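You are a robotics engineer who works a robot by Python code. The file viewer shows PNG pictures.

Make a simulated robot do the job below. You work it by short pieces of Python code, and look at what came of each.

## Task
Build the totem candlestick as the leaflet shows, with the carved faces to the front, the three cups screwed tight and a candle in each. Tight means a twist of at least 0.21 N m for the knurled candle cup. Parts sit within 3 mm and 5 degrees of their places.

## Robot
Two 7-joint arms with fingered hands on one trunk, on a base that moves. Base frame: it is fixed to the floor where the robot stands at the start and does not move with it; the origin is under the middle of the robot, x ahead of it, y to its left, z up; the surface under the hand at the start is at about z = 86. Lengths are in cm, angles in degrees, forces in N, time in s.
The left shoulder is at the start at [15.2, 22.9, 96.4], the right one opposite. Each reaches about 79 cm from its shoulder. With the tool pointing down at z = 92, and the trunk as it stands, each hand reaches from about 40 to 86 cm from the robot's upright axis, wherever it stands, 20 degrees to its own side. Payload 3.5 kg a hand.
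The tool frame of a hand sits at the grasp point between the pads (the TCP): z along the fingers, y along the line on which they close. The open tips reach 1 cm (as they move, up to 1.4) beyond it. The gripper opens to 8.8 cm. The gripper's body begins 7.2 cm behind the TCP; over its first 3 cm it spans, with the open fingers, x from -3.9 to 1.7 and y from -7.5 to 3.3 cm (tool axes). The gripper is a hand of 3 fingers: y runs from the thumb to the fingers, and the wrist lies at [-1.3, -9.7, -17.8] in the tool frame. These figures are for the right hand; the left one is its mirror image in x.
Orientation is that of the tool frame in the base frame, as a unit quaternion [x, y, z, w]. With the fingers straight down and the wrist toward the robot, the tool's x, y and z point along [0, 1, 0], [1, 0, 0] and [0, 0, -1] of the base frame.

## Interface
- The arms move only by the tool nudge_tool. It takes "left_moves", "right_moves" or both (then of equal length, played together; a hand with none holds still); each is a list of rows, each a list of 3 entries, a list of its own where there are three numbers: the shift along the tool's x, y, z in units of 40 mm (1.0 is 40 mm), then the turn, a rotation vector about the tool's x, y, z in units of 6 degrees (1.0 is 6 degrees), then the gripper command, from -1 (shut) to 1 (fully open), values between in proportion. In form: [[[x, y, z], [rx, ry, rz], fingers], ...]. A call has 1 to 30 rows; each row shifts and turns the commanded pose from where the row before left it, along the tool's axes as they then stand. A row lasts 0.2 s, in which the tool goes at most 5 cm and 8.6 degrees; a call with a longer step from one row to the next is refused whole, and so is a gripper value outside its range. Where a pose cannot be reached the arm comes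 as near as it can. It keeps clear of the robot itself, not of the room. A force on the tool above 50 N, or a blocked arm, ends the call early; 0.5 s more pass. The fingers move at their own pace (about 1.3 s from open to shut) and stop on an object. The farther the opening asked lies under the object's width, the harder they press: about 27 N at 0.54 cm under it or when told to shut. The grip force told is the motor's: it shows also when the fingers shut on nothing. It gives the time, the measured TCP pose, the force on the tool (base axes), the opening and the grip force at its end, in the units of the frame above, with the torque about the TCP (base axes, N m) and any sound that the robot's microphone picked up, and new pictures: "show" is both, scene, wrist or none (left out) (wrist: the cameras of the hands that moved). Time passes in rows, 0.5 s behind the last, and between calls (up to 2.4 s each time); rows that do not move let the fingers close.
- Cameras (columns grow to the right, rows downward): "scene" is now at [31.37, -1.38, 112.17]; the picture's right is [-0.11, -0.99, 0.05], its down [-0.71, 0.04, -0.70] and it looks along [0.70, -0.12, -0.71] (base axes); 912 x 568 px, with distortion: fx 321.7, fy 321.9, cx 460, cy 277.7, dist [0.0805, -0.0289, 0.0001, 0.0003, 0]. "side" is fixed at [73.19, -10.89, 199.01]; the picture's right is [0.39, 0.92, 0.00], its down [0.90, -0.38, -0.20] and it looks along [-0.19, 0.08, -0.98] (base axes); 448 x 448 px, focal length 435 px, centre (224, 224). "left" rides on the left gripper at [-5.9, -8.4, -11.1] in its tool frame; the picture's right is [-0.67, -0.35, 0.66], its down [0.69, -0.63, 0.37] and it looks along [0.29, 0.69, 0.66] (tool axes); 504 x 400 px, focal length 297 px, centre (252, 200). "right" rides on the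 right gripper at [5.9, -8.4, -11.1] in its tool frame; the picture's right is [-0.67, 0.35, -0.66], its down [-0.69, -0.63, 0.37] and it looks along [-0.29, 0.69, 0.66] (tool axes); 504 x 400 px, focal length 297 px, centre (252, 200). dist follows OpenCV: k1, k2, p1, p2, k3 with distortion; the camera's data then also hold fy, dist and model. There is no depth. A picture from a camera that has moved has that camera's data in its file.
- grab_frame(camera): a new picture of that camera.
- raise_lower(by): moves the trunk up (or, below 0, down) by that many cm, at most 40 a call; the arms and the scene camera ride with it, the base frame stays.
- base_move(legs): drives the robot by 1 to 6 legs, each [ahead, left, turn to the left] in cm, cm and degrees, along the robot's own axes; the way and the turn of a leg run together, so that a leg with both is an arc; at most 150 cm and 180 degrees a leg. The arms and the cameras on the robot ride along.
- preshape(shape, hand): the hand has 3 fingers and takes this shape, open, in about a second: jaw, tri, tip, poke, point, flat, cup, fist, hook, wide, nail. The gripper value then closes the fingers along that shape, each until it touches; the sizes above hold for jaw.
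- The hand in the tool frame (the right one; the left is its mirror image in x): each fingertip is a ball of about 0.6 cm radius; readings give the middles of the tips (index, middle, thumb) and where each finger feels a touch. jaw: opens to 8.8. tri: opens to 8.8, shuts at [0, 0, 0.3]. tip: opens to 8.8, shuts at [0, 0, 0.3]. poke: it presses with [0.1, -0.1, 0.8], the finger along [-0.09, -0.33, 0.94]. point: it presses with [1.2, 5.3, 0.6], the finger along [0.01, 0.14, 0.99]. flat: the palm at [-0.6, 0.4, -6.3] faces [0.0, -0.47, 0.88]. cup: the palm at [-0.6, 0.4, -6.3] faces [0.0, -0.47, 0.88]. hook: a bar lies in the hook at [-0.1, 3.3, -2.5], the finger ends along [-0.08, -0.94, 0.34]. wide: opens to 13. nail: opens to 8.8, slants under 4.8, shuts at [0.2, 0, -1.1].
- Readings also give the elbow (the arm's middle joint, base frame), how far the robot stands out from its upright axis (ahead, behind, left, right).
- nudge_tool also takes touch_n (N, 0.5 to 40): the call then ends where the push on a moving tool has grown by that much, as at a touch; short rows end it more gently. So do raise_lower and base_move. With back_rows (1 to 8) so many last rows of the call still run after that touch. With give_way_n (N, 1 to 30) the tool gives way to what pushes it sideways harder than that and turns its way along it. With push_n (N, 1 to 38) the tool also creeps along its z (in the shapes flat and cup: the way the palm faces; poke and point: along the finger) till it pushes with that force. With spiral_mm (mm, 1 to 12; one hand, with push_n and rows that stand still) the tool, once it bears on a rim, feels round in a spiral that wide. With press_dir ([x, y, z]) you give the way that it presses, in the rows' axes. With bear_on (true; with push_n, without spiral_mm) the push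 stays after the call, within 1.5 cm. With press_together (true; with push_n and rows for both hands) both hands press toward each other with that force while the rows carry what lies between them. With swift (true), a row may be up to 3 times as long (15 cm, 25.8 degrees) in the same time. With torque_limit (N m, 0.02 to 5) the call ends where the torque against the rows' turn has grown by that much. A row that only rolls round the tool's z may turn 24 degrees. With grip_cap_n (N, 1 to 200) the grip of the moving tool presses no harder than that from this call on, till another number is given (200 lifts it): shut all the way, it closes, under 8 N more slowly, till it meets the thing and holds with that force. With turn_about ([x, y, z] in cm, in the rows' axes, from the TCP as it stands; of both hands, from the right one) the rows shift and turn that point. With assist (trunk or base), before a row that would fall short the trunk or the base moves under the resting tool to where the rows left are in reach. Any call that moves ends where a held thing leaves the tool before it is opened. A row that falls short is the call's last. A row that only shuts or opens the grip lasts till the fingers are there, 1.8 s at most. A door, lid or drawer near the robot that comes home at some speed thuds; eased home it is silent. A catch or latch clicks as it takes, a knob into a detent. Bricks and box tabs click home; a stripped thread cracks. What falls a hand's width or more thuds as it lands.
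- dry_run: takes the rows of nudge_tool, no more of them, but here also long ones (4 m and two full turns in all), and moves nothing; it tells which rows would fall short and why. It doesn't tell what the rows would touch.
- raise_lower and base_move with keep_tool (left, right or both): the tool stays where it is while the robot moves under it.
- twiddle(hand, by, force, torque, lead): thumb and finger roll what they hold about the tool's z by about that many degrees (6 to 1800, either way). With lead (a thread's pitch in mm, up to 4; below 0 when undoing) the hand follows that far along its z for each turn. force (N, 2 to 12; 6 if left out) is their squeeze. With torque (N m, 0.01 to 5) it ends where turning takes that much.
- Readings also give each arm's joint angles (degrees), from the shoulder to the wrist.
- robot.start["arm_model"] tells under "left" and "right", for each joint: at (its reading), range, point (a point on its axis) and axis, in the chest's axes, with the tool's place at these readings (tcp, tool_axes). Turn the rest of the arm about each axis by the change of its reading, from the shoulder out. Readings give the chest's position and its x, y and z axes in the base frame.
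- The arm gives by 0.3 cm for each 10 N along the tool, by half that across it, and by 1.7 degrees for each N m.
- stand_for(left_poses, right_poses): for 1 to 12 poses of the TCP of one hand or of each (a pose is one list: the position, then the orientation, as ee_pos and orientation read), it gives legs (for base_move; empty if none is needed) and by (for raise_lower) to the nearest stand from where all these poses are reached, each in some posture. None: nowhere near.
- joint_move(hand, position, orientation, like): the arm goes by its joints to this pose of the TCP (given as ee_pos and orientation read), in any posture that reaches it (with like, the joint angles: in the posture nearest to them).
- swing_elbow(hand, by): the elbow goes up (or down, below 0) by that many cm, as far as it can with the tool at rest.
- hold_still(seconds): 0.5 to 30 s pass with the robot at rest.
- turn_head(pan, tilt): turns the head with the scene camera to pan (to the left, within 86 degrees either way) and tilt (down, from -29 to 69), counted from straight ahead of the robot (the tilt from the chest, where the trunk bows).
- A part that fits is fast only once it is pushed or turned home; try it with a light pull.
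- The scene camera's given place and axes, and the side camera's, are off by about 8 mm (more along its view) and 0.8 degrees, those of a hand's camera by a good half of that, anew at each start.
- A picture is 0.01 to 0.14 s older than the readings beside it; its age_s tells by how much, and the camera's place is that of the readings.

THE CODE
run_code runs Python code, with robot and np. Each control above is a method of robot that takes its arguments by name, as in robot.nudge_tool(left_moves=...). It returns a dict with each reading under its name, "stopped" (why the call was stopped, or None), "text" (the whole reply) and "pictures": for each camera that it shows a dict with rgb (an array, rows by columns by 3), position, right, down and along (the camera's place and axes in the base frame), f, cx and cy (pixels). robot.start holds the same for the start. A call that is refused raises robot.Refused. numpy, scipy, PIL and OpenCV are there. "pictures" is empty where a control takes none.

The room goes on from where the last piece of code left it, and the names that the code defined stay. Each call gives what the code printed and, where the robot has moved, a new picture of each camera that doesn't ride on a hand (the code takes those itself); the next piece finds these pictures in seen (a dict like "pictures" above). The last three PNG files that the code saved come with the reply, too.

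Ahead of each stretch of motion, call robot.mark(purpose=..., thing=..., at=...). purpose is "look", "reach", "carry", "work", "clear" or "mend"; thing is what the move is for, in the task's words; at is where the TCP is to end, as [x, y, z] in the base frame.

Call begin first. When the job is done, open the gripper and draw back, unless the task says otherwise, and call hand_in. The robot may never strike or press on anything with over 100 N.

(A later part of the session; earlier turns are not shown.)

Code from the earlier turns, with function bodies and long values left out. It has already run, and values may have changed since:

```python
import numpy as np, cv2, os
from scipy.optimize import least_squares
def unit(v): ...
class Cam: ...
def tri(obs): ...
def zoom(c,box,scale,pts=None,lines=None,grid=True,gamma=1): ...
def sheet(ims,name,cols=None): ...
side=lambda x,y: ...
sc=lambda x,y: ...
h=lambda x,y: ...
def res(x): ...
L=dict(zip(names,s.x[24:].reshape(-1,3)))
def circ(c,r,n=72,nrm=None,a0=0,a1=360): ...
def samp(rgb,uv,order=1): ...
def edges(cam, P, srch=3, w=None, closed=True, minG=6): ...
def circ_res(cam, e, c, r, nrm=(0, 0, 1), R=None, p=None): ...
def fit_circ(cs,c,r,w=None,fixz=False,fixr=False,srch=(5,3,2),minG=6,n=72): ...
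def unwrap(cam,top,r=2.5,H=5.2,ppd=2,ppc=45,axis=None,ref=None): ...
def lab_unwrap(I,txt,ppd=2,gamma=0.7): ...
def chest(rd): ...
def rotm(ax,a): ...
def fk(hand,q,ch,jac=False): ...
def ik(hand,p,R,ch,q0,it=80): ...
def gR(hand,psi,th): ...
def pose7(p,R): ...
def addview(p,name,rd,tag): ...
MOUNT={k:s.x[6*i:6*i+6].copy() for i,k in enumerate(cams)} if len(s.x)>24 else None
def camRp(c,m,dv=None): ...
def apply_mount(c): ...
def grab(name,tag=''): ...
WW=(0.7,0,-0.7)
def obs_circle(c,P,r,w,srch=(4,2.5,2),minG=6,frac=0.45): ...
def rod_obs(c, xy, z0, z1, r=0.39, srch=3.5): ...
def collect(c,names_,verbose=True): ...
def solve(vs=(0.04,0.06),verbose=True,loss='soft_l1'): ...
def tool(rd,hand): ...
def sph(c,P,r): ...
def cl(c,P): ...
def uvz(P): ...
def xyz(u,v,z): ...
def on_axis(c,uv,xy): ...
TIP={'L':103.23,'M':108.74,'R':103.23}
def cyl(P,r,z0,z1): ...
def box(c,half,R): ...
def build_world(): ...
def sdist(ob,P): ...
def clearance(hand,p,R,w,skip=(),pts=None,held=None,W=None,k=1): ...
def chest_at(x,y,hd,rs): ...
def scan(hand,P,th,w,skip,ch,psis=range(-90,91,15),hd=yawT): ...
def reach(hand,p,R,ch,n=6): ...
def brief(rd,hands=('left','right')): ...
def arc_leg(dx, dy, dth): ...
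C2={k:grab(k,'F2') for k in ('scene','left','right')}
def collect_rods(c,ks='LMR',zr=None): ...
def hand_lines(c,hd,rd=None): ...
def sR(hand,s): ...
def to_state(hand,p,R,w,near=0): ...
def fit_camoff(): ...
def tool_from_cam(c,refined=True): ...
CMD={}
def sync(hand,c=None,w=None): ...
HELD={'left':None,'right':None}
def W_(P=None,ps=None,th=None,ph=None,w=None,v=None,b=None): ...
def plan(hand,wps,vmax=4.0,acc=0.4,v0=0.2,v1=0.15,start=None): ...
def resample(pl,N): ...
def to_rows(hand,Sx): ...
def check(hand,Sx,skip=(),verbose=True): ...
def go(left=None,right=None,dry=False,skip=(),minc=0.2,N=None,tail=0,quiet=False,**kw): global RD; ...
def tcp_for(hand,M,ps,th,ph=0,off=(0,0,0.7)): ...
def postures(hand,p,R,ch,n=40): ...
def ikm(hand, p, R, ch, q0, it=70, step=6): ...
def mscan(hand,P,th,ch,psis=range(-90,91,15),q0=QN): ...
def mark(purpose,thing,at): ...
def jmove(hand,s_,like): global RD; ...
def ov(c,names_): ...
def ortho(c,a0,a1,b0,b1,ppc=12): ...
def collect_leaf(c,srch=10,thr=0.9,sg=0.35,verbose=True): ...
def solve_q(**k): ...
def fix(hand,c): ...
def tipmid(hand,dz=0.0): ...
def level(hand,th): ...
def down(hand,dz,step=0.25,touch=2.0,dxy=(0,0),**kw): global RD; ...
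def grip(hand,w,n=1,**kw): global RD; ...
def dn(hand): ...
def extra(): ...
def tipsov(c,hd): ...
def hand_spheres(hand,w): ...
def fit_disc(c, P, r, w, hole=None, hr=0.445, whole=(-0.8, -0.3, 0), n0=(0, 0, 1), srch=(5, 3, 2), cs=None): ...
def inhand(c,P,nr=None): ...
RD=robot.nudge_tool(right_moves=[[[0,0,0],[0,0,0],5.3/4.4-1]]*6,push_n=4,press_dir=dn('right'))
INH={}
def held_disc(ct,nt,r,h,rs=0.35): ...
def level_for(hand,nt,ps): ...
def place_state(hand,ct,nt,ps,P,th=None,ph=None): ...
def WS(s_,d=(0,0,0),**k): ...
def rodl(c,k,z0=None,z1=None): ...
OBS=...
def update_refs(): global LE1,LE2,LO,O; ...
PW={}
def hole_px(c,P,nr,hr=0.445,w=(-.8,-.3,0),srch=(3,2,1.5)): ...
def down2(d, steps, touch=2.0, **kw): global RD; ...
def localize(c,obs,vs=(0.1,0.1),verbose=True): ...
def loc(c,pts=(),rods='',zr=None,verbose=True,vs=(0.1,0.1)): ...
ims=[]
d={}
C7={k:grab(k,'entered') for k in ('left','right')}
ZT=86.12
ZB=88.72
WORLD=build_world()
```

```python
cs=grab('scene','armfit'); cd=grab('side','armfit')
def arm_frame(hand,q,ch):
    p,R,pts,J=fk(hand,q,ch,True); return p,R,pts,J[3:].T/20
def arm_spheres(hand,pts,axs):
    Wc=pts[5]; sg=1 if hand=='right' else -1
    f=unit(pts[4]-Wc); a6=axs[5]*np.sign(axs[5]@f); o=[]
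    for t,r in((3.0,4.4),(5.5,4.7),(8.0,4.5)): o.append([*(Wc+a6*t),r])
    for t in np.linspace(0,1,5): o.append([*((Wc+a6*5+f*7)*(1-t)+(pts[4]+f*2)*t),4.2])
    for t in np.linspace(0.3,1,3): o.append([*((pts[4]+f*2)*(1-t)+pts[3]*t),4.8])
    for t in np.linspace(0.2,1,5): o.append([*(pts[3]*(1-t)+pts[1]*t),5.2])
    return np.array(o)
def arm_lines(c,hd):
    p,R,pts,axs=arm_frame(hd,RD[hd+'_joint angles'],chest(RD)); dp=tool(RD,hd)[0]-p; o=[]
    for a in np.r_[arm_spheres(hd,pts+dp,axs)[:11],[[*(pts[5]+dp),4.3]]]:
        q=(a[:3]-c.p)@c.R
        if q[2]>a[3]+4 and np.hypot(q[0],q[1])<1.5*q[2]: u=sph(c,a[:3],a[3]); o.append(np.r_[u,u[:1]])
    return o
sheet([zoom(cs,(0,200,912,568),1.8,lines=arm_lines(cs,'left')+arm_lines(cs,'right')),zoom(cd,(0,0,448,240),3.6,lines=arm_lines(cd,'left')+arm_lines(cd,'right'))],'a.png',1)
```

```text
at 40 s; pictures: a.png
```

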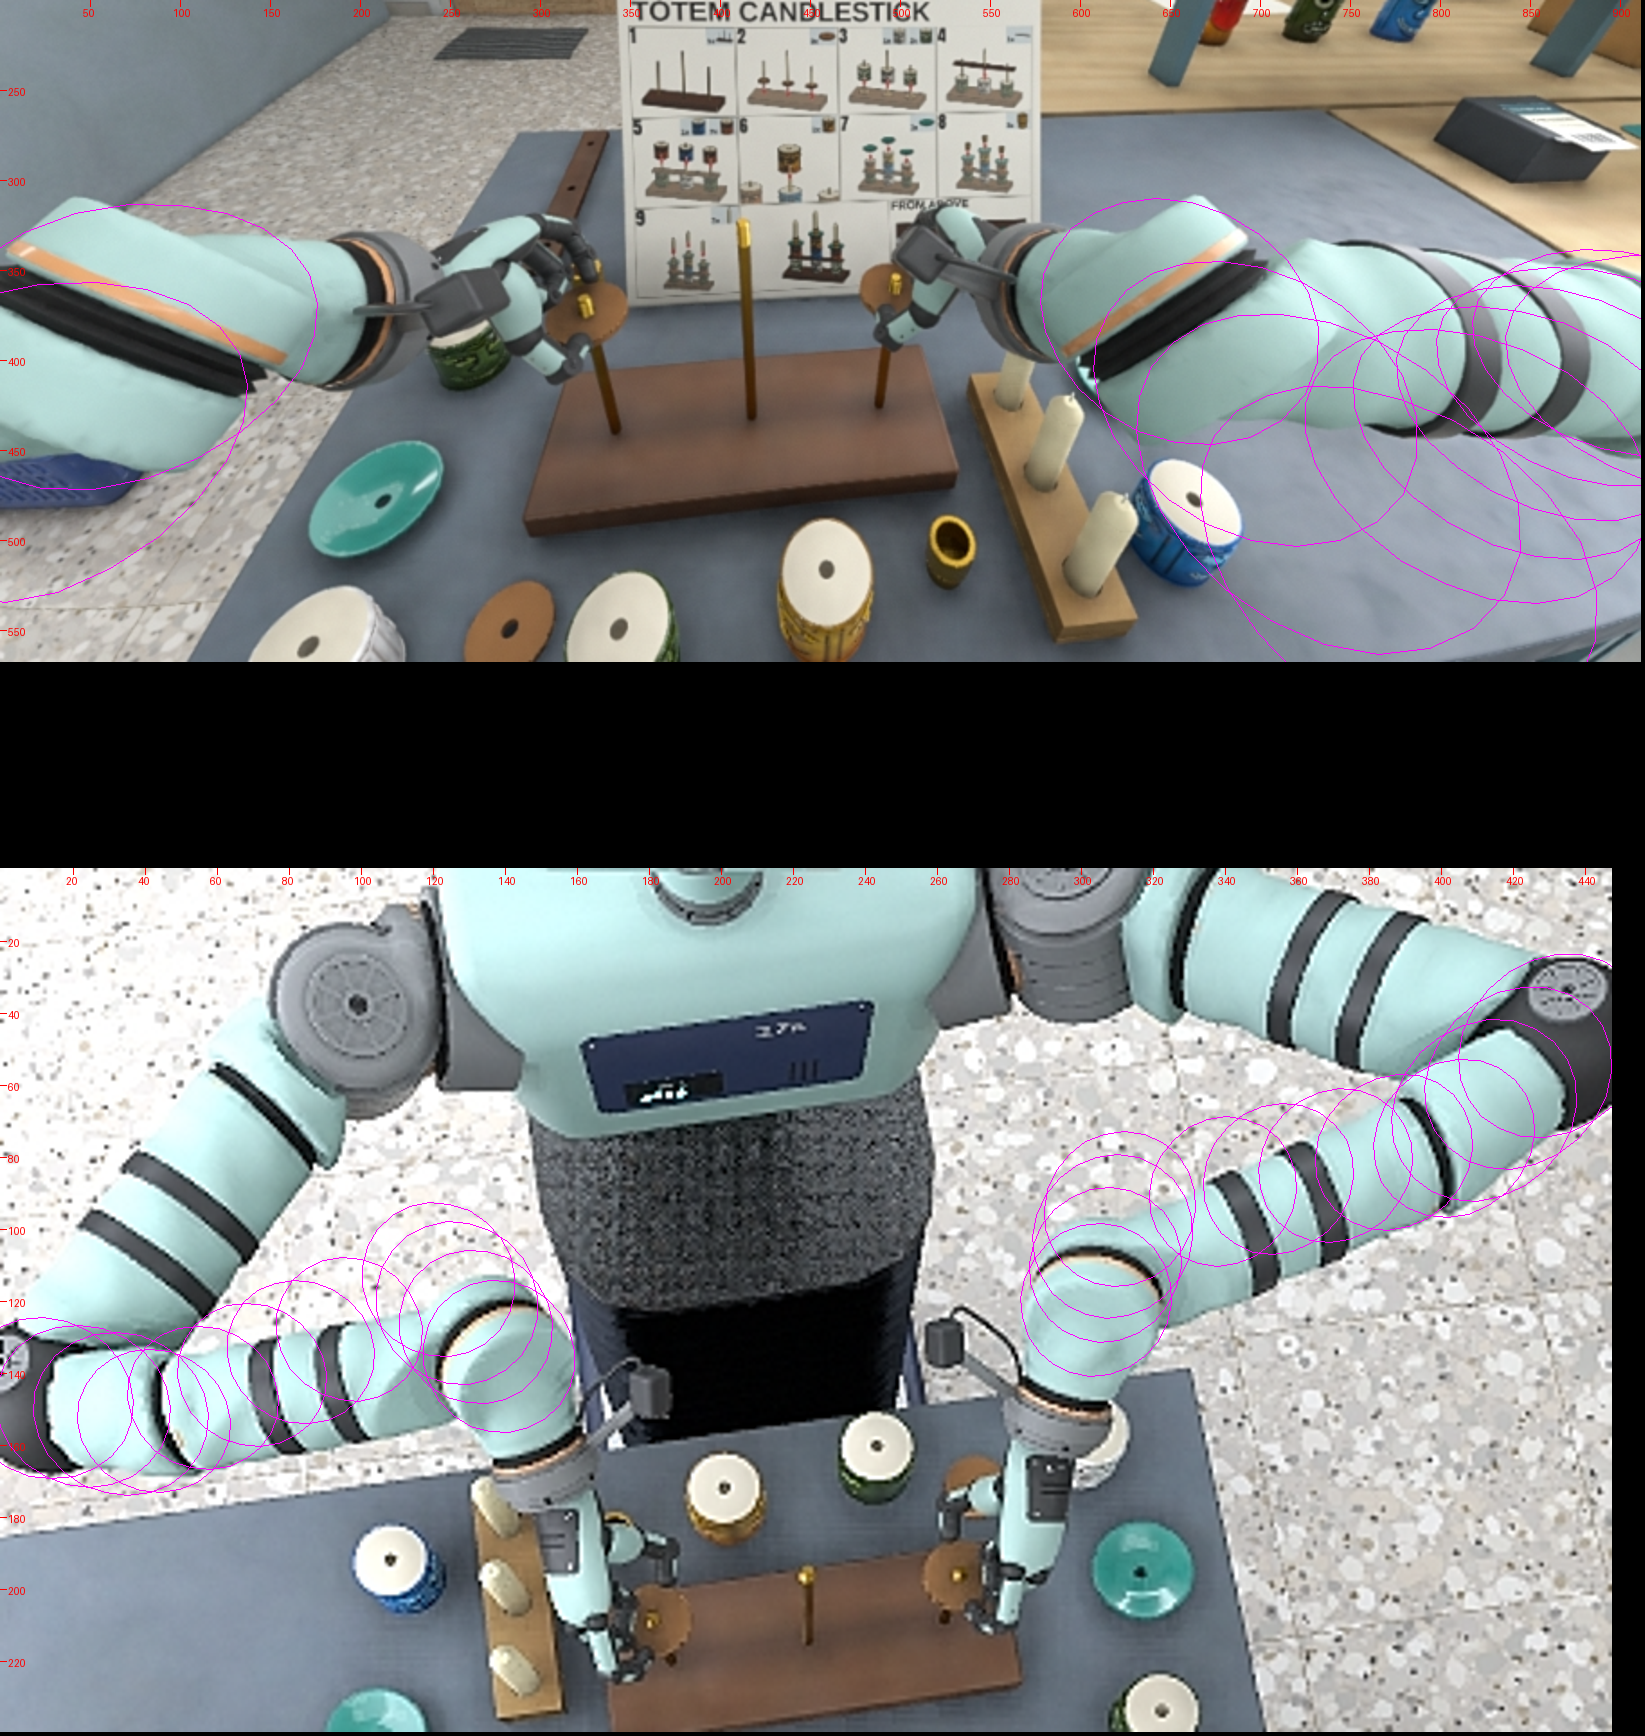

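```python
def clearance(hand,p,R,w,skip=(),pts=None,held=None,W=None,k=1):
    A,nf=hand_spheres(hand,w); P=p+A[:,:3]@R.T; r=A[:,3]
    if pts is not None:
        pts=pts+(p+R@np.array([-1.3 if hand=='right' else 1.3,-9.7,-17.8])-pts[5]); t=np.linspace(0,1,7)[:,None]
        P=np.r_[P,pts[5]*(1-t)+pts[4]*t,pts[4]*(1-t[::2])+pts[3]*t[::2],pts[3]*(1-t)+pts[1]*t]; r=np.r_[r,4.8,4.3,np.full(5,4.1),np.full(4,4.6),np.full(7,5.2)]
    if held is not None: P=np.r_[P,p+held[:,:3]@R.T]; r=np.r_[r,held[:,3]]
    out=[]
    for n,ob in (W or WORLD).items():
        if n in skip: continue
        d=sdist(ob,P)-r; i=d.argmin(); out.append((round(float(d[i]),1),n,int(i)))
    out.sort(); return out[0] if k==1 else out[:k]
for i,u in enumerate((0,-6,-12)):
    WORLD['k%d'%(i+1)]=cyl(xyz(u,-20.5,0),1.05,ZT,97.3); WORLD['wick%d'%(i+1)]=cyl(xyz(u,-20.5,0),0.2,ZT,98.2)
for k in INH: HELD[k]=held_disc(*INH[k],2.37,0.55)
ct,nt=INH['right']
for ps,th,zt in[(-22,36,89.9),(-22,32,89.9),(-30,32,89.9),(-36,32,89.9),(-32,32,89.4)]:
    s_=place_state('right',ct-0.3*nt,nt,ps,[*L['rodR'][:2],zt-0.3],th,CMD['right'][5]); print(ps,th,zt)
    go(right=[WS(s_)],dry=True,skip=('base','rodR'))
```

```text
-22 36 89.9
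right rows 5 clear [(0.2, 'wick3', 38, 5), (3.5, 'k1', 30, 3), (7.3, 'rodM', 56, 0)] ik 0.01 q [ 62.  60. -58. 134.  51. -91. 149.]
every row is in reach
right fingertips at the last pose, as now bent (base frame): [[50.8, -12.6, 90.4], [46.7, -13.0, 92.5], [46.5, -9.5, 90.2]]
-22 32 89.9
right rows 5 clear [(0.8, 'wick3', 39, 5), (3.9, 'k1', 30, 3), (7.3, 'rodM', 56, 0)] ik 0.01 q [ 65.  59. -60. 133.  56. -96. 149.]
every row is in reach
right fingertips at the last pose, as now bent (base frame): [[50.8, -12.6, 90.4], [46.8, -12.8, 92.7], [46.6, -9.5, 90.2]]
-30 32 89.9
right rows 5 clear [(0.8, 'wick3', 39, 5), (4.0, 'k1', 29, 3), (7.3, 'rodM', 56, 0)] ik 0.01 q [  68.   56.  -63.  133.   59. -108.  163.]
every row is in reach
right fingertips at the last pose, as now bent (base frame): [[50.6, -12.9, 90.4], [46.6, -12.6, 92.7], [46.8, -9.2, 90.2]]
-36 32 89.9
right rows 5 clear [(-0.0, 'wick3', 40, 5), (4.0, 'k1', 29, 3), (7.3, 'rodM', 56, 0)] ik 0.01 q [  65.   51.  -59.  132.   63. -120.  170.]
every row is in reach
right fingertips at the last pose, as now bent (base frame): [[50.4, -13.1, 90.4], [46.4, -12.4, 92.7], [47.0, -9.1, 90.2]]
-32 32 89.4
right rows 5 clear [(0.5, 'wick3', 39, 5), (3.9, 'k1', 29, 3), (7.3, 'rodM', 56, 0)] ik 0.01 q [  68.   55.  -64.  133.   60. -110.  166.]
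every row is in reach
right fingertips at the last pose, as now bent (base frame): [[50.6, -13.0, 89.9], [46.5, -12.5, 92.2], [46.9, -9.2, 89.7]]
at 40 s; pictures: scene, side
```

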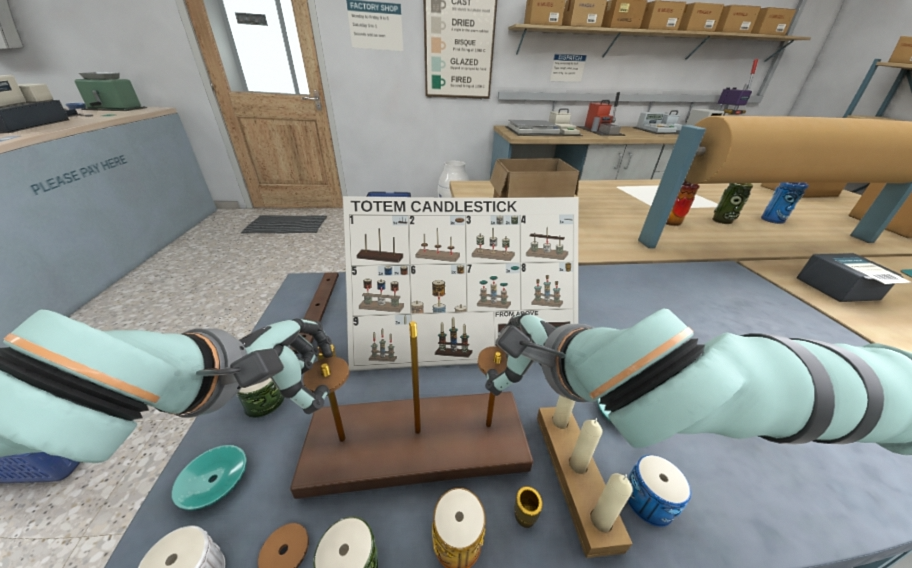

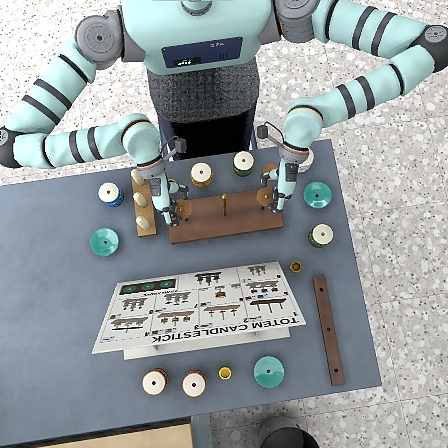

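```python
ct,nt=INH['right']; sr_=place_state('right',ct-0.3*nt,nt,-24,[*L['rodR'][:2],90.5-0.3],32,CMD['right'][5])
# keep the hole exactly where it is now in x and y
cur=CMD['right'][:3]+sR('right',CMD['right'])@(ct-0.3*nt); sr_[:2]+=cur[:2]-L['rodR'][:2]; print(cur[:2]-L['rodR'][:2])
sl_=CMD['left'].copy(); sl_[2]-=101.66-89.75
mark('carry','washers',sr_)
go([WS(sl_,v=0.6)],[WS(sr_,v=0.6)],skip=('base','rodR','rodL'),touch_n=4)
C8={k:grab(k,'low') for k in ('left','right')}
sheet([zoom(C8[k],(100,100,400,400),2.8,gamma=0.7) for k in C8],'a.png')
```

```text
[0. 0.]
left rows 20 clear [(3.0, 'table', 57, 20), (5.7, 'g1', 3, 15), (7.2, 'rodM', 60, 0)] ik 0.01 q [ 90.  70. -90. 132.  44. -61. 141.]
right rows 20 clear [(1.3, 'wick3', 39, 20), (3.7, 'k1', 30, 15), (7.3, 'rodM', 56, 0)] ik 0.01 q [ 67.  58. -60. 133.  58. -99. 153.]
left t 44.8 uvz [ 0.19  9.46 89.23] ang [ 5.92 31.04 -4.23] w 4.06 gf 4.2 dev [ 0.21 -0.11 -0.06 -0.01  0.   -0.04] F [-0.5, -0.5, -0.2] T [0.0, 0.0, 0.02] q [88.1, 69.8, -88.9, 132.0, 43.0, -61.2, 141.2]
right t 44.8 uvz [ 0.08 -9.2  89.84] ang [-24.41  32.38  -2.39] w 4.06 gf 4.5 dev [-0.3   0.19 -0.01 -0.41  0.38  0.34] F [2.2, -0.7, 0.9] T [0.03, -0.04, 0.01] q [65.7, 57.8, -60.4, 134.3, 57.1, -100.5, 154.3]
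   left_touch : [[0.27, 2.39, -0.56], None, [0.27, -2.29, -0.58]]
   right_touch : [[-0.26, 2.51, -0.54], None, [-0.27, -2.21, -0.55]]
   left joints allow a turn about the tool's z of : [340.0, -40.0]
   right joints allow a turn about the tool's z of : [10.0, -350.0]
at 45 s; pictures: scene, side, a.png
```

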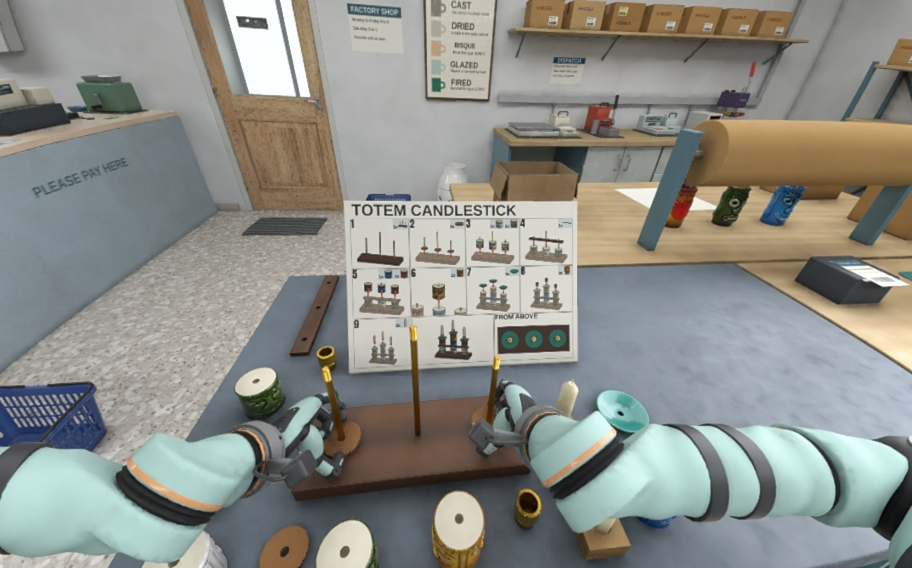

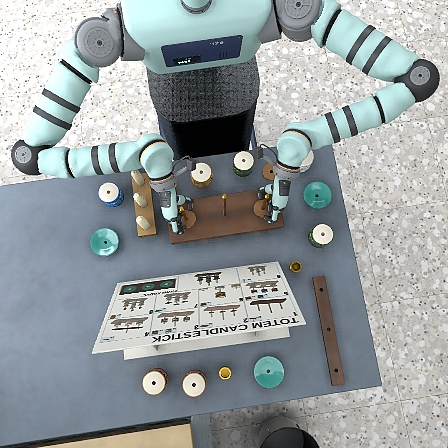

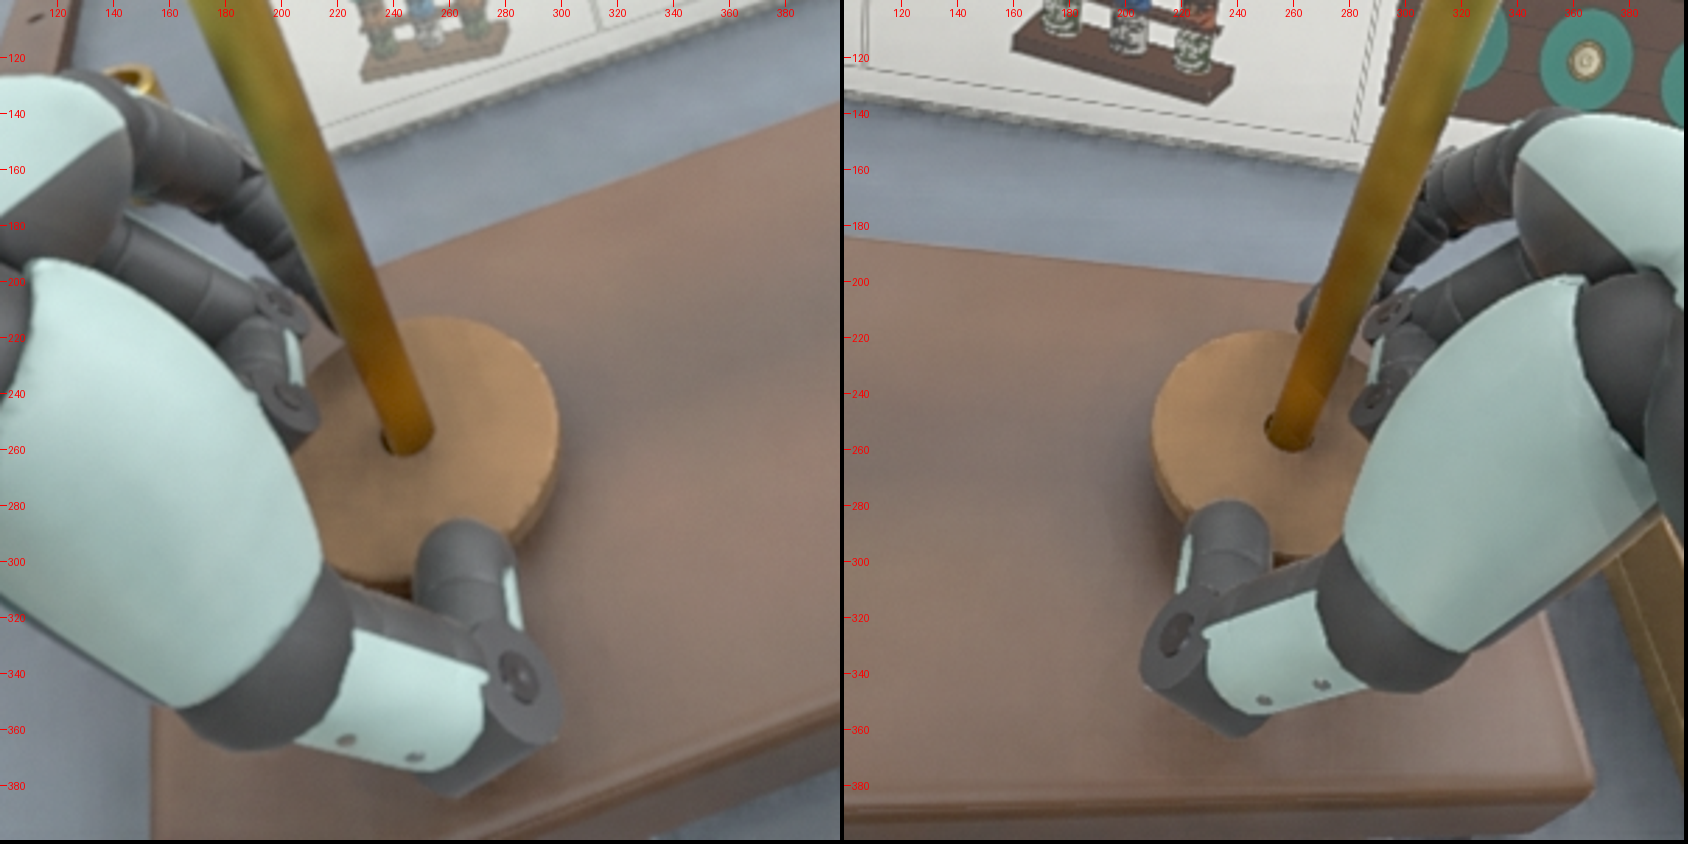

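```python
ch=chest(RD)
for hand in('left','right'):
    for th in(15,20,25,30):
        o=[]
        for ps in range(-110,91,10):
            p=tcp_for(hand,[*L['w1'][:2],ZT+0.7],ps,th,0,(0,0,-0.82)); c_=clearance(hand,p,sR(hand,[0,0,0,ps,th,0]),5.3,('w1','table'))
            if c_[0]>0.25: o.append((ps,c_[0],c_[1],c_[2]))
        print(hand,th,o)
    print(mscan(hand,[*L['w1'][:2],86.2],20,ch,psis=range(-105,91,15)))
```

```text
left 15 [(-100, 0.3, 'g1', 16), (-90, 0.4, 'wh', 3), (-60, 0.5, 'wh', 3), (-50, 0.8, 'base', 26), (-40, 0.7, 'base', 26), (-30, 0.5, 'base', 15), (20, 0.7, 'base', 14), (30, 1.2, 'wh', 29), (40, 1.0, 'wh', 29), (50, 0.5, 'g1', 3)]
left 20 [(-100, 0.4, 'g1', 16), (-90, 0.5, 'wh', 3), (-60, 0.5, 'wh', 3), (-50, 0.6, 'base', 26), (-40, 0.5, 'base', 26), (-30, 0.4, 'base', 15), (10, 0.3, 'base', 14), (20, 0.7, 'wh', 30), (30, 0.8, 'wh', 29), (40, 0.6, 'wh', 29), (50, 0.6, 'g1', 3)]
left 25 [(-100, 0.5, 'g1', 16), (-90, 0.5, 'wh', 3), (-60, 0.4, 'wh', 3), (-50, 0.3, 'wh', 9), (50, 0.3, 'wh', 29)]
left 30 [(-100, 0.6, 'g1', 14), (-90, 0.5, 'wh', 3), (-60, 0.3, 'base', 27)]
-105:20(j5)  -90:29(j5)  -75:26(j4)  -60:19(j4)  -45:12(j4)  -30: 6(j4)  -15: 1(j4)    0:  X      15:  X      30:  X      45:  X      60: 4(j4)   75: 2(j2)   90:  X   
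right 15 [(-70, 0.4, 'wh', 3), (-60, 0.4, 'g1', 29), (-50, 0.5, 'g1', 29), (-40, 0.7, 'g1', 29), (-30, 0.7, 'base', 15), (-20, 0.4, 'base', 15), (20, 0.3, 'base', 15), (30, 0.6, 'base', 26), (40, 0.4, 'g1', 8), (90, 0.4, 'g1', 3)]
right 20 [(-70, 0.4, 'g1', 29), (-30, 0.3, 'g1', 30), (-20, 0.4, 'base', 15), (90, 0.4, 'g1', 3)]
right 25 [(-70, 0.3, 'g1', 29), (90, 0.3, 'rodL', 33)]
right 30 []
-105:  X     -90:  X     -75:  X     -60:  X     -45:  X     -30: 1(j2)  -15:11(j2)    0:29(j2)   15:29(j4)   30:30(j4)   45:34(j4)   60:40(j4)   75:48(j4)   90:42(j2)
at 45 s; pictures: none, as the robot has not moved
```

```python
for rs in(13,20):
    ch_=chest_at(3.8,10.4,-13.9,rs); print(rs)
    for hand,n in(('right','wh'),('left','wh'),('right','g1'),('left','g1'),('left','g2'),('right','bl'),('right','ye')): print(hand,n,mscan(hand,[*L[n][:2],90],30,ch_,psis=range(-75,91,15)))
    for hand,k in(('right','M'),('left','M')): print(hand,k,mscan(hand,[*L['rod'+k][:2],113.5],30,ch_,psis=range(-75,91,15)))
```

```text
13
right wh  -75:  X     -60:  X     -45:  X     -30:  X     -15: 7(j2)    0:20(j2)   15:31(j2)   30:38(j2)   45:41(j2)   60:40(j2)   75:34(j2)   90:26(j2)
left wh  -75:15(j5)  -60:25(j5)  -45:19(j4)  -30:12(j4)  -15: 4(j4)    0: 1(j4)   15:  X      30:  X      45:  X      60:  X      75:  X      90:  X   
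right g1  -75:  X     -60:  X     -45: 1(j2)  -30: 5(j2)  -15:11(j4)    0: 8(j4)   15: 8(j4)   30:12(j4)   45:18(j4)   60:26(j4)   75:35(j4)   90:38(j5)
left g1  -75:25(j4)  -60:17(j4)  -45: 9(j4)  -30: 2(j4)  -15:  X       0:  X      15:  X      30:  X      45:  X      60: 3(j2)   75: 1(j2)   90:  X   
left g2  -75:21(j5)  -60:31(j5)  -45:41(j5)  -30:51(j5)  -15:51(j4)    0:42(j4)   15:34(j4)   30:30(j4)   45:28(j4)   60:30(j4)   75:24(j2)   90:16(j2)
right bl  -75:  X     -60:  X     -45:  X     -30:  X     -15:  X       0: 4(j4)   15:12(j4)   30:23(j4)   45:28(j5)   60:17(j5)   75: 7(j5)   90:  X   
right ye  -75:  X     -60: 2(j2)  -45: 3(j4)  -30:  X     -15:  X       0:  X      15: 1(j4)   30: 5(j4)   45:12(j4)   60:21(j4)   75:29(j4)   90:27(j5)
right M  -75:  X     -60:  X     -45: 1(j7)  -30:11(j7)  -15:27(j4)    0:29(j4)   15:34(j4)   30:41(j4)   45:37(j5)   60:27(j5)   75:15(j5)   90: 1(j5)
left M  -75:16(j5)  -60:27(j5)  -45:38(j5)  -30:42(j4)  -15:34(j4)    0:30(j4)   15:28(j4)   30:11(j7)   45: 2(j7)   60:  X      75:  X      90:  X   
20
right wh  -75:  X     -60:  X     -45:  X     -30: 2(j2)  -15:13(j2)    0:22(j2)   15:29(j2)   30:34(j2)   45:35(j2)   60:32(j2)   75:26(j2)   90:16(j2)
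left wh  -75:25(j5)  -60:35(j5)  -45:32(j4)  -30:24(j4)  -15:16(j4)    0: 9(j4)   15: 4(j4)   30:  X      45:  X      60: 1(j4)   75: 5(j4)   90:11(j4)
right g1  -75:  X     -60: 1(j2)  -45: 9(j2)  -30:19(j2)  -15:21(j4)    0:19(j4)   15:20(j4)   30:25(j4)   45:31(j4)   60:39(j4)   75:49(j4)   90:41(j5)
left g1  -75:40(j4)  -60:31(j4)  -45:23(j4)  -30:15(j4)  -15: 9(j4)    0: 5(j4)   15: 4(j4)   30: 5(j4)   45: 9(j4)   60:15(j4)   75: 7(j2)   90: 1(j2)
left g2  -75:  X     -60:  X     -45:41(j4)  -30:57(j5)  -15:65(j5)    0:56(j4)   15:49(j4)   30:44(j4)   45:42(j4)   60:43(j2)   75:32(j2)   90:21(j2)
right bl  -75: 6(j4)  -60: 3(j4)  -45: 4(j4)  -30: 7(j4)  -15:12(j4)    0:19(j4)   15:27(j4)   30:35(j4)   45:38(j5)   60:27(j5)   75:18(j5)   90: 9(j5)
right ye  -75: 4(j2)  -60:13(j2)  -45:14(j4)  -30: 9(j4)  -15: 8(j4)    0: 9(j4)   15:13(j4)   30:19(j4)   45:26(j4)   60:35(j4)   75:44(j5)   90:33(j5)
right M  -75: 1(j7)  -60: 1(j7)  -45: 1(j7)  -30: 7(j7)  -15:28(j4)    0:31(j4)   15:36(j4)   30:44(j4)   45:45(j5)   60:35(j5)   75:24(j5)   90:11(j5)
left M  -75:24(j5)  -60:35(j5)  -45:45(j5)  -30:44(j4)  -15:37(j4)    0:31(j4)   15:29(j7)   30: 7(j7)   45: 1(j7)   60: 2(j7)   75: 1(j7)   90:  X
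at 45 s; pictures: none, as the robot has not moved
```

```python
mark('clear','washers',CMD['right'])
for k in('left','right'): HELD[k]=None
RD=robot.nudge_tool(left_moves=[[[0,0,0],[0,0,0],5.3/4.4-1]],right_moves=[[[0,0,0],[0,0,0],5.5/4.4-1]]); CMD['left'][6]=5.3; CMD['right'][6]=5.5; brief(RD)
for k in('left','right'): fix(k,grab(k,'released'))
WORLD['wL']=cyl(L['rodL'],2.37,ZB,ZB+0.55); WORLD['wR']=cyl(L['rodR'],2.37,ZB,ZB+0.55)
gl=tcp_for('left',[*L['w1'][:2],ZT+0.7],-49,20,0,(0,-0.1,-0.82))
LW=[W_(xyz(0,11.3,92.3),v=2),W_(xyz(-1,14.5,97),ps=-8,th=26,ph=0),W_(gl+[0,0,10],ps=-49,th=20),W_(gl+[0,0,4.5],v=2)]
RW=[W_(xyz(-0.3,-10.6,93.5),v=2),W_(xyz(-1.5,-13.5,100),ps=-15,ph=0),W_(xyz(-4,-14,106),ps=10,th=30)]
go(LW,RW,dry=True,skip=('wL','wR','base'));
go(LW+[W_(gl)],None,dry=True,skip=('wL','wR','table','w1'));
```

```text
t 46.3 stopped: None
left [53.56, 7.61, 89.26] [0.735, 0.623, -0.179, 0.202] F [0.6, -0.6, 0.0] T [-0.01, -0.03, 0.01] w 5.36 gf 0.0 tips [[0.02, 3.18, -0.77], [0.86, -0.33, -4.02], [-0.01, -3.29, -0.81]] q [88.1, 69.8, -88.9, 131.9, 43.0, -61.1, 141.2]
right [48.94, -10.41, 89.85] [0.862, 0.422, 0.26, -0.103] F [0.2, 0.3, 0.0] T [-0.01, -0.01, -0.01] w 5.57 gf 0.1 tips [[0.04, 3.35, -0.55], [-0.78, -0.22, -3.93], [-0.02, -3.41, -0.7]] q [65.6, 57.8, -60.5, 134.3, 57.0, -100.5, 154.4]
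   left_mean force : [0.0, -0.19, 0.14]
   right_mean force : [0.54, -0.17, 0.44]
   left joints allow a turn about the tool's z of : [340.0, -40.0]
   right joints allow a turn about the tool's z of : [10.0, -350.0]
left fix [ 0.02  0.08  0.    0.03  0.1  -0.06]
right fix [-0.36  0.21 -0.08 -0.46  0.44  0.29]
left rows 11 clear [(0.9, 'rodL', 23, 0), (1.1, 'wh', 3, 11)] ik 0.01 q [ 99.  86. -99. 133. 108. -31.  23.]
right rows 11 clear [(0.6, 'rodR', 23, 0)] ik 0.02 q [ 73.  85. -38. 131. 108. -69.  89.]
every row is in reach
left fingertips at the last pose, as now bent (base frame): [[46.2, 12.0, 91.2], [46.3, 15.9, 94.0], [43.3, 17.8, 91.3]]
right fingertips at the last pose, as now bent (base frame): [[47.2, -14.7, 106.6], [43.4, -16.8, 109.2], [40.5, -14.2, 106.7]]
left rows 13 clear [(0.4, 'base', 0, 0), (0.9, 'wh', 7, 12), (1.7, 'rodL', 23, 1)] ik 0.01 q [  94.   83. -102.  131.   97.  -25.   25.]
every row is in reach
left fingertips at the last pose, as now bent (base frame): [[46.2, 12.0, 86.8], [46.3, 15.9, 89.5], [43.3, 17.8, 86.9]]
at 46 s; pictures: scene, side
```

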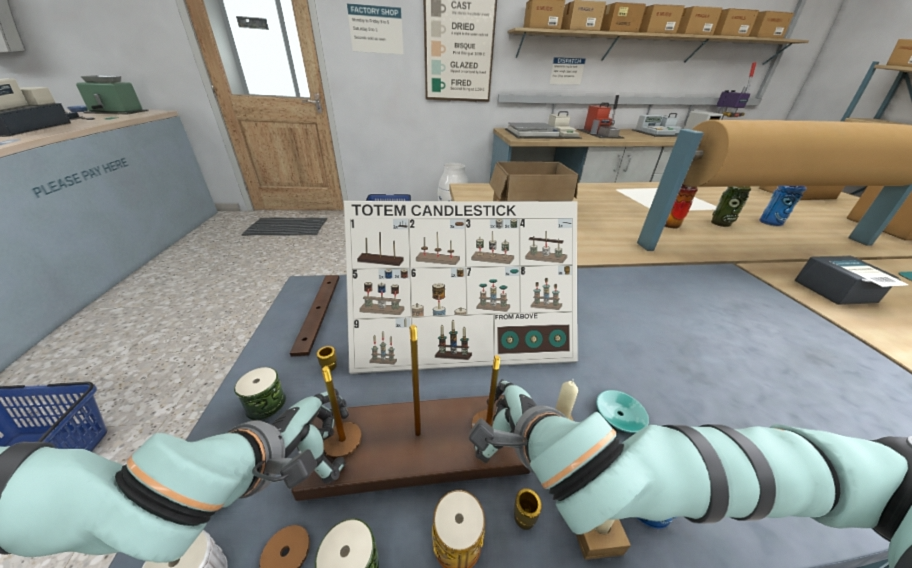

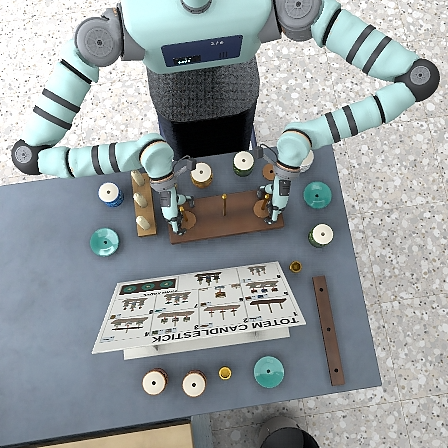

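```python
mark('reach','washer',gl)
go(LW,RW,skip=('wL','wR','base'))
C9={k:grab(k,'w1 hover') for k in ('left','side','scene')}
c=C9['left']; cc,rr,e,E=fit_circ([c],L['w1'],2.37,w=WW,fixz=True); print(cc-L['w1'],rr,e,len(E[0]))
sheet([zoom(c,(0,0,504,400),1.8,lines=ov(c,['w1','g1','wh','ye'])),zoom(C2['side'],(100,150,330,260),4),zoom(C9['side'],(100,150,330,260),4)],'a.png',2)
```

```text
left rows 11 clear [(0.9, 'rodL', 23, 0), (1.1, 'wh', 3, 11)] ik 0.01 q [ 99.  86. -99. 133. 108. -31.  23.]
right rows 11 clear [(0.6, 'rodR', 23, 0)] ik 0.02 q [ 73.  85. -38. 131. 108. -69.  89.]
left t 49.0 uvz [-10.36  14.02  90.43] ang [-48.8   20.15  -0.02] w 5.36 gf 0.1 dev [ 0.11 -0.12 -0.12  0.2   0.15 -0.02] F [0.2, -0.4, 0.7] T [0.0, -0.01, 0.03] q [94.9, 86.1, -95.2, 132.8, 106.9, -31.6, 24.0]
right t 49.0 uvz [ -3.79 -13.84 106.16] ang [10.06 29.94  0.01] w 5.57 gf 0.0 dev [ 0.24  0.1   0.16  0.06 -0.06  0.01] F [-0.3, -0.2, 0.6] T [0.0, 0.0, -0.02] q [72.2, 84.1, -36.3, 130.5, 107.2, -70.2, 89.6]
   left joints allow a turn about the tool's z of : [0.0, 0.0]
   right joints allow a turn about the tool's z of : [100.0, -100.0]
[-0.02  0.07  0.  ] 2.425535547206924 0.28997924934334096 61
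at 49 s; pictures: scene, side, a.png
```

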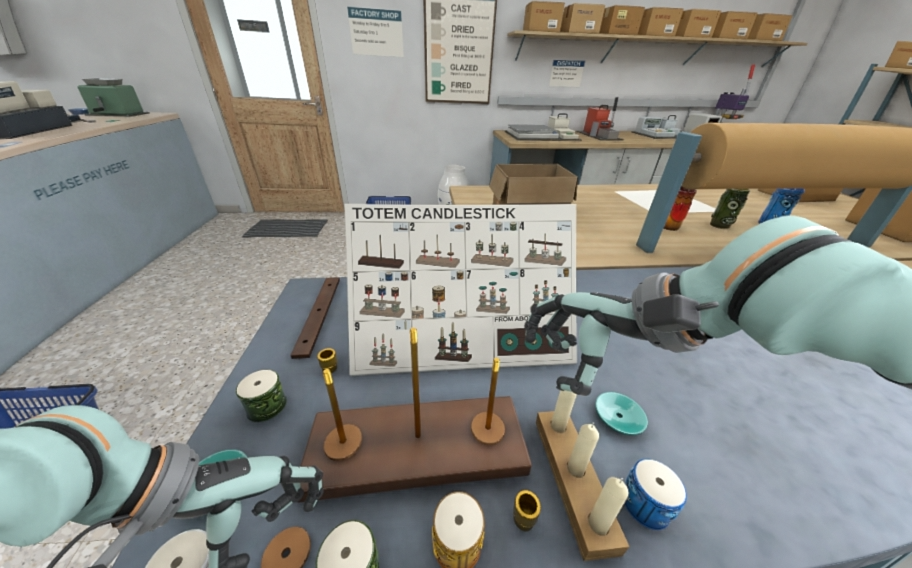

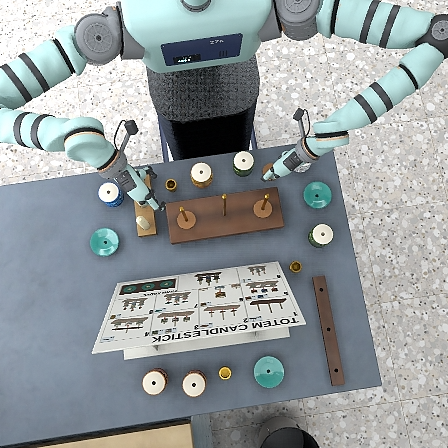

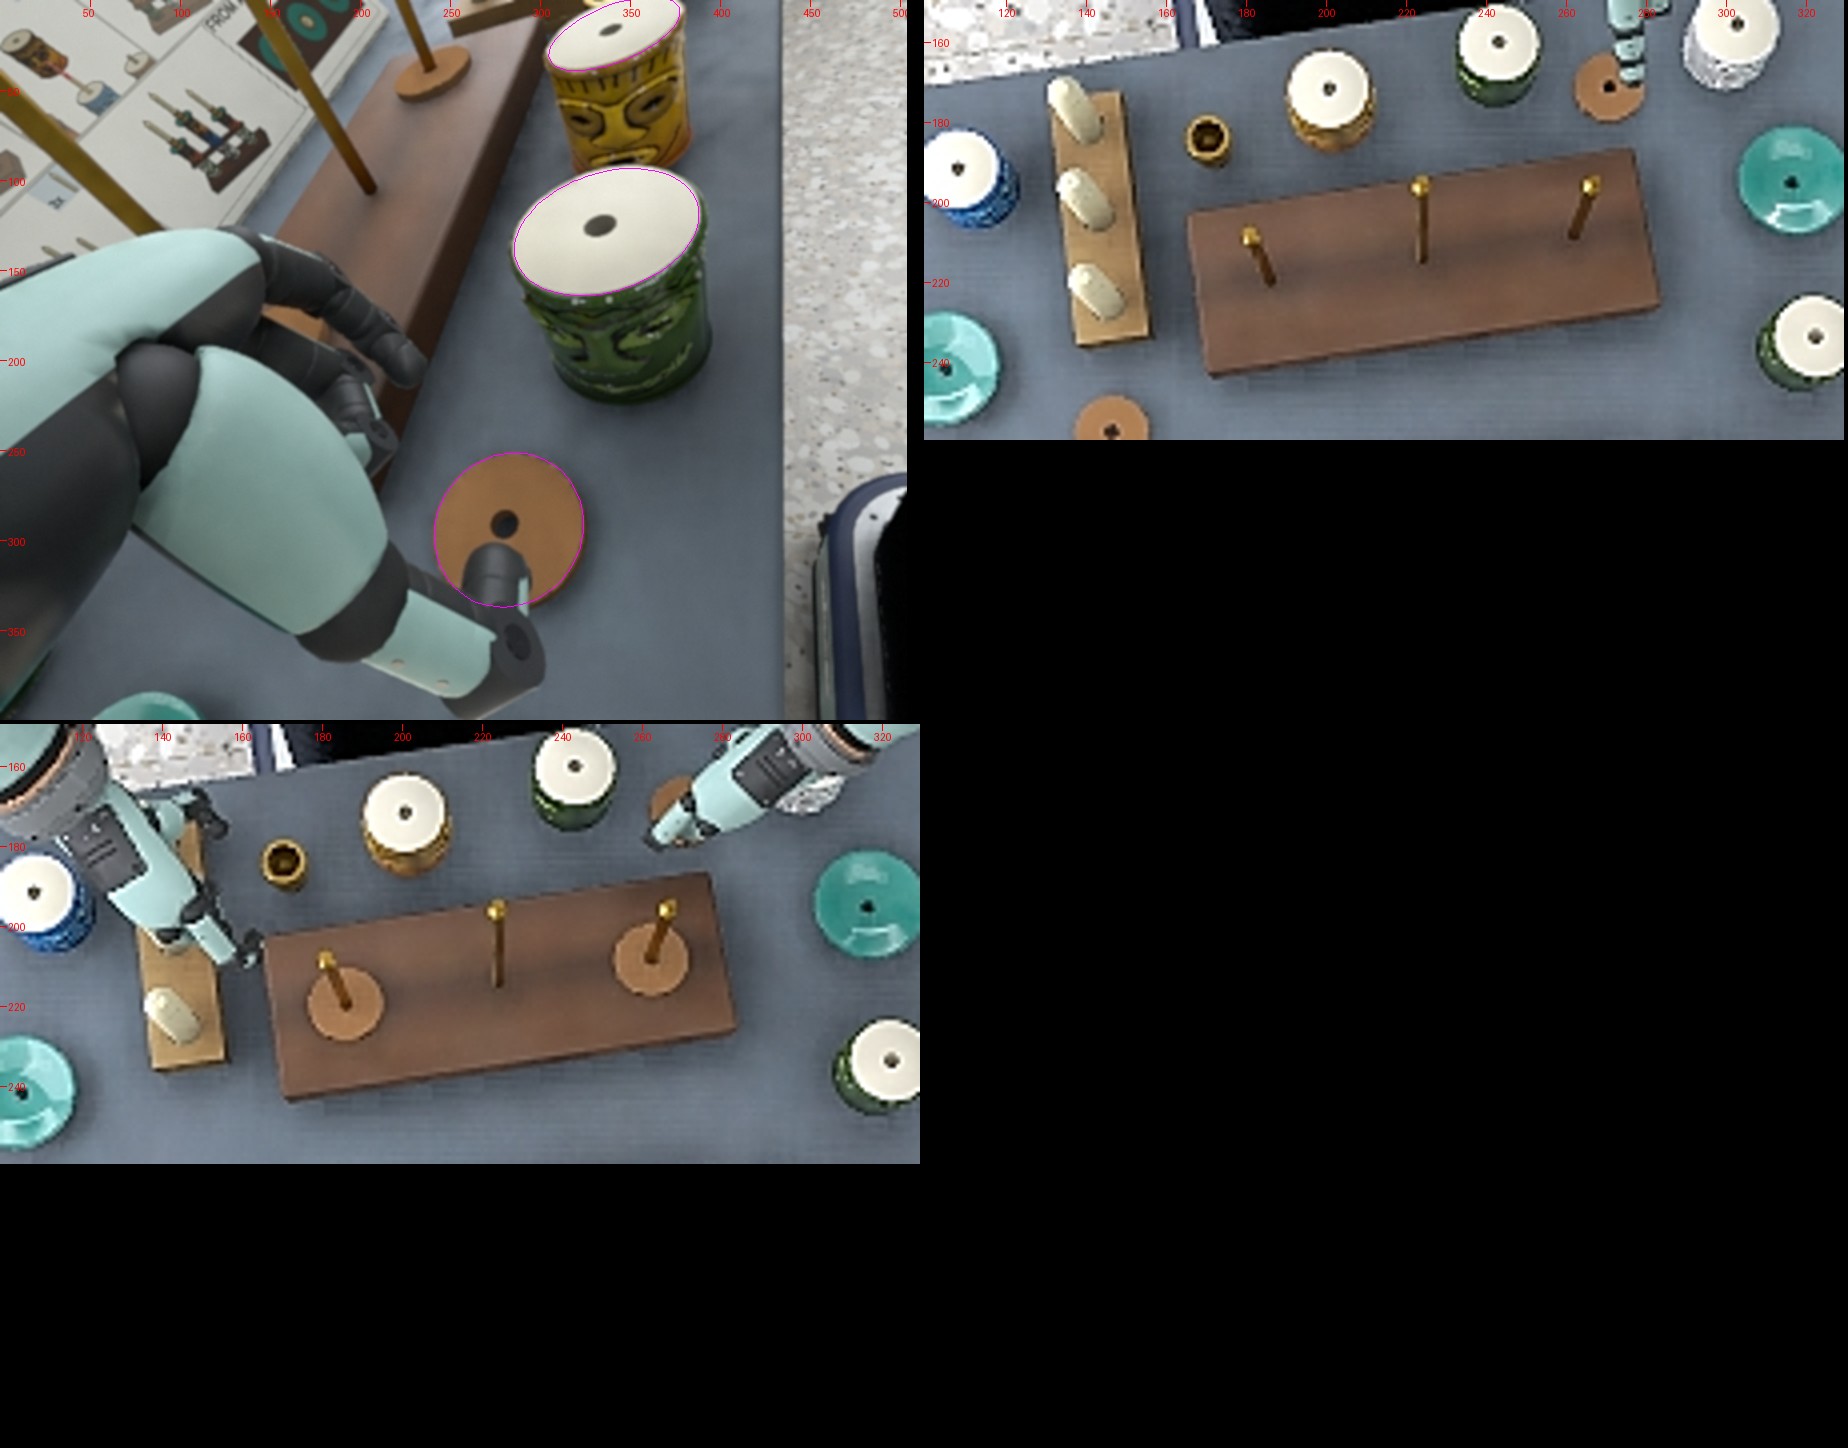

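```python
c=C9['left']; OBS+=collect_leaf(c); collect(c,['g1','ye','w1']); collect_rods(c,'M',{'M':(90,96)})
import io,contextlib
def solve_s(show=('rodL','rodM','rodR','g1','w1'),**k):
    b=io.StringIO()
    with contextlib.redirect_stdout(b): solve(**k)
    t=b.getvalue().split('\n'); print('\n'.join(t[:5]+[l for l in t[5:] if l.split(' ')[0] in show or l.startswith('  out')])); update_refs()
solve_s(vs=(0.08,0.09)); print(c.dv)
fix('left',c); phL=level('left',20)
gl=tcp_for('left',[*L['w1'][:2],ZT+0.7],-49,20,phL,tipmid('left')); print(gl,phL)
go([W_(gl+[0,0,3],ps=-49,th=20,ph=phL,v=0.6),W_(gl+[0,0,0.3],v=0.6)],skip=('w1','table'),touch_n=3)
if not RD['stopped']:
    RD=robot.nudge_tool(left_moves=[[[0,0,0],[0,0,0],5.3/4.4-1]]*6,push_n=4,press_dir=dn('left')); brief(RD,('left',))
c=grab('left','w1 touch'); p,R=tool_from_cam(c); print([p+R@np.array(t) for t in RD['left_fingertips']]); zoom(c,(150,160,370,400),3,gamma=0.6).save('a.png')
```

```text
left w1 hover leaf pts 6
left w1 hover [('g1', [-0.2, -1.2], np.float64(2.61)), ('ye', [-0.1, -1.8], np.float64(2.66)), ('w1', [-0.4, 0.2], np.float64(0.44))]
left w1 hover rods [('M', np.float64(0.363), np.float64(0.006), [0.01, -0.08], np.True_)]
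rms 0.29485856275324096 1282 330
scene [-0.17 -0.62  1.   -0.17  0.3  -0.68] [0.09 0.1  0.1  0.06 0.08 0.07]
side [ 0.01  0.05 -0.82 -0.73 -0.01 -0.07] [0.33 0.36 0.18 0.18 0.16 0.09]
left [ 0.03  0.05  1.26 -0.72  0.38 -0.12] [0.08 0.09 0.09 0.08 0.07 0.08]
right [ 0.06  0.01 -0.22 -0.16  0.15 -0.01] [0.1  0.09 0.1  0.08 0.08 0.08]
g1 [40.29  8.4  91.59] [0.07 0.07 0.11]
rodL [53.53  8.16 89.5 ] [0.08 0.06 1.  ]
rodM [51.08 -1.53 89.5 ] [0.08 0.06 1.  ]
rodR [ 48.64 -11.22  89.5 ] [0.08 0.07 1.  ]
w1 [44.57 14.93 86.7 ] [0.07 0.07 0.11]
[ 0.01 -0.01 -0.07  0.04  0.01  0.01]
left fix [ 0.07 -0.05 -0.15  0.22  0.2   0.05]
[44.35 14.75 86.08] -0.4237181131554028
left rows 7 clear [(0.6, 'base', 26, 7), (0.7, 'wh', 8, 6)] ik 0.01 q [ 90.  82. -98. 130.  97. -26.  25.]
left t 51.2 uvz [-10.37  14.32  86.47] ang [-49.46  19.86  -0.44] w 5.36 gf 0.0 dev [ 0.18  0.14  0.09 -0.46 -0.14 -0.02] F [0.6, 0.7, 0.2] T [-0.02, 0.01, -0.03] q [89.4, 83.4, -96.9, 131.1, 98.2, -26.9, 24.0]
   left joints allow a turn about the tool's z of : [0.0, 0.0]
t 52.9 stopped: None
left [44.67, 14.92, 85.87] [0.959, 0.225, -0.166, 0.043] F [-0.4, 0.7, 2.1] T [0.03, 0.02, -0.01] w 5.19 gf 0.0 tips [[-0.05, 3.2, -0.83], [0.86, -0.33, -4.02], [-0.09, -3.29, -0.92]] q [88.7, 82.8, -97.1, 130.6, 97.0, -26.4, 24.2]
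   left_mean force : [0.09, -0.05, 1.2]
   left_touch : [[0.39, 3.15, -0.09], None, [0.22, -3.0, -0.06]]
   right_mean force : [0.13, 0.1, 0.05]
   left joints allow a turn about the tool's z of : [0.0, 0.0]
[array([46.05, 12.12, 86.8 ]), array([46.2 , 16.16, 89.48]), array([43.14, 17.93, 86.88])]
at 53 s; pictures: scene, side, a.png
```

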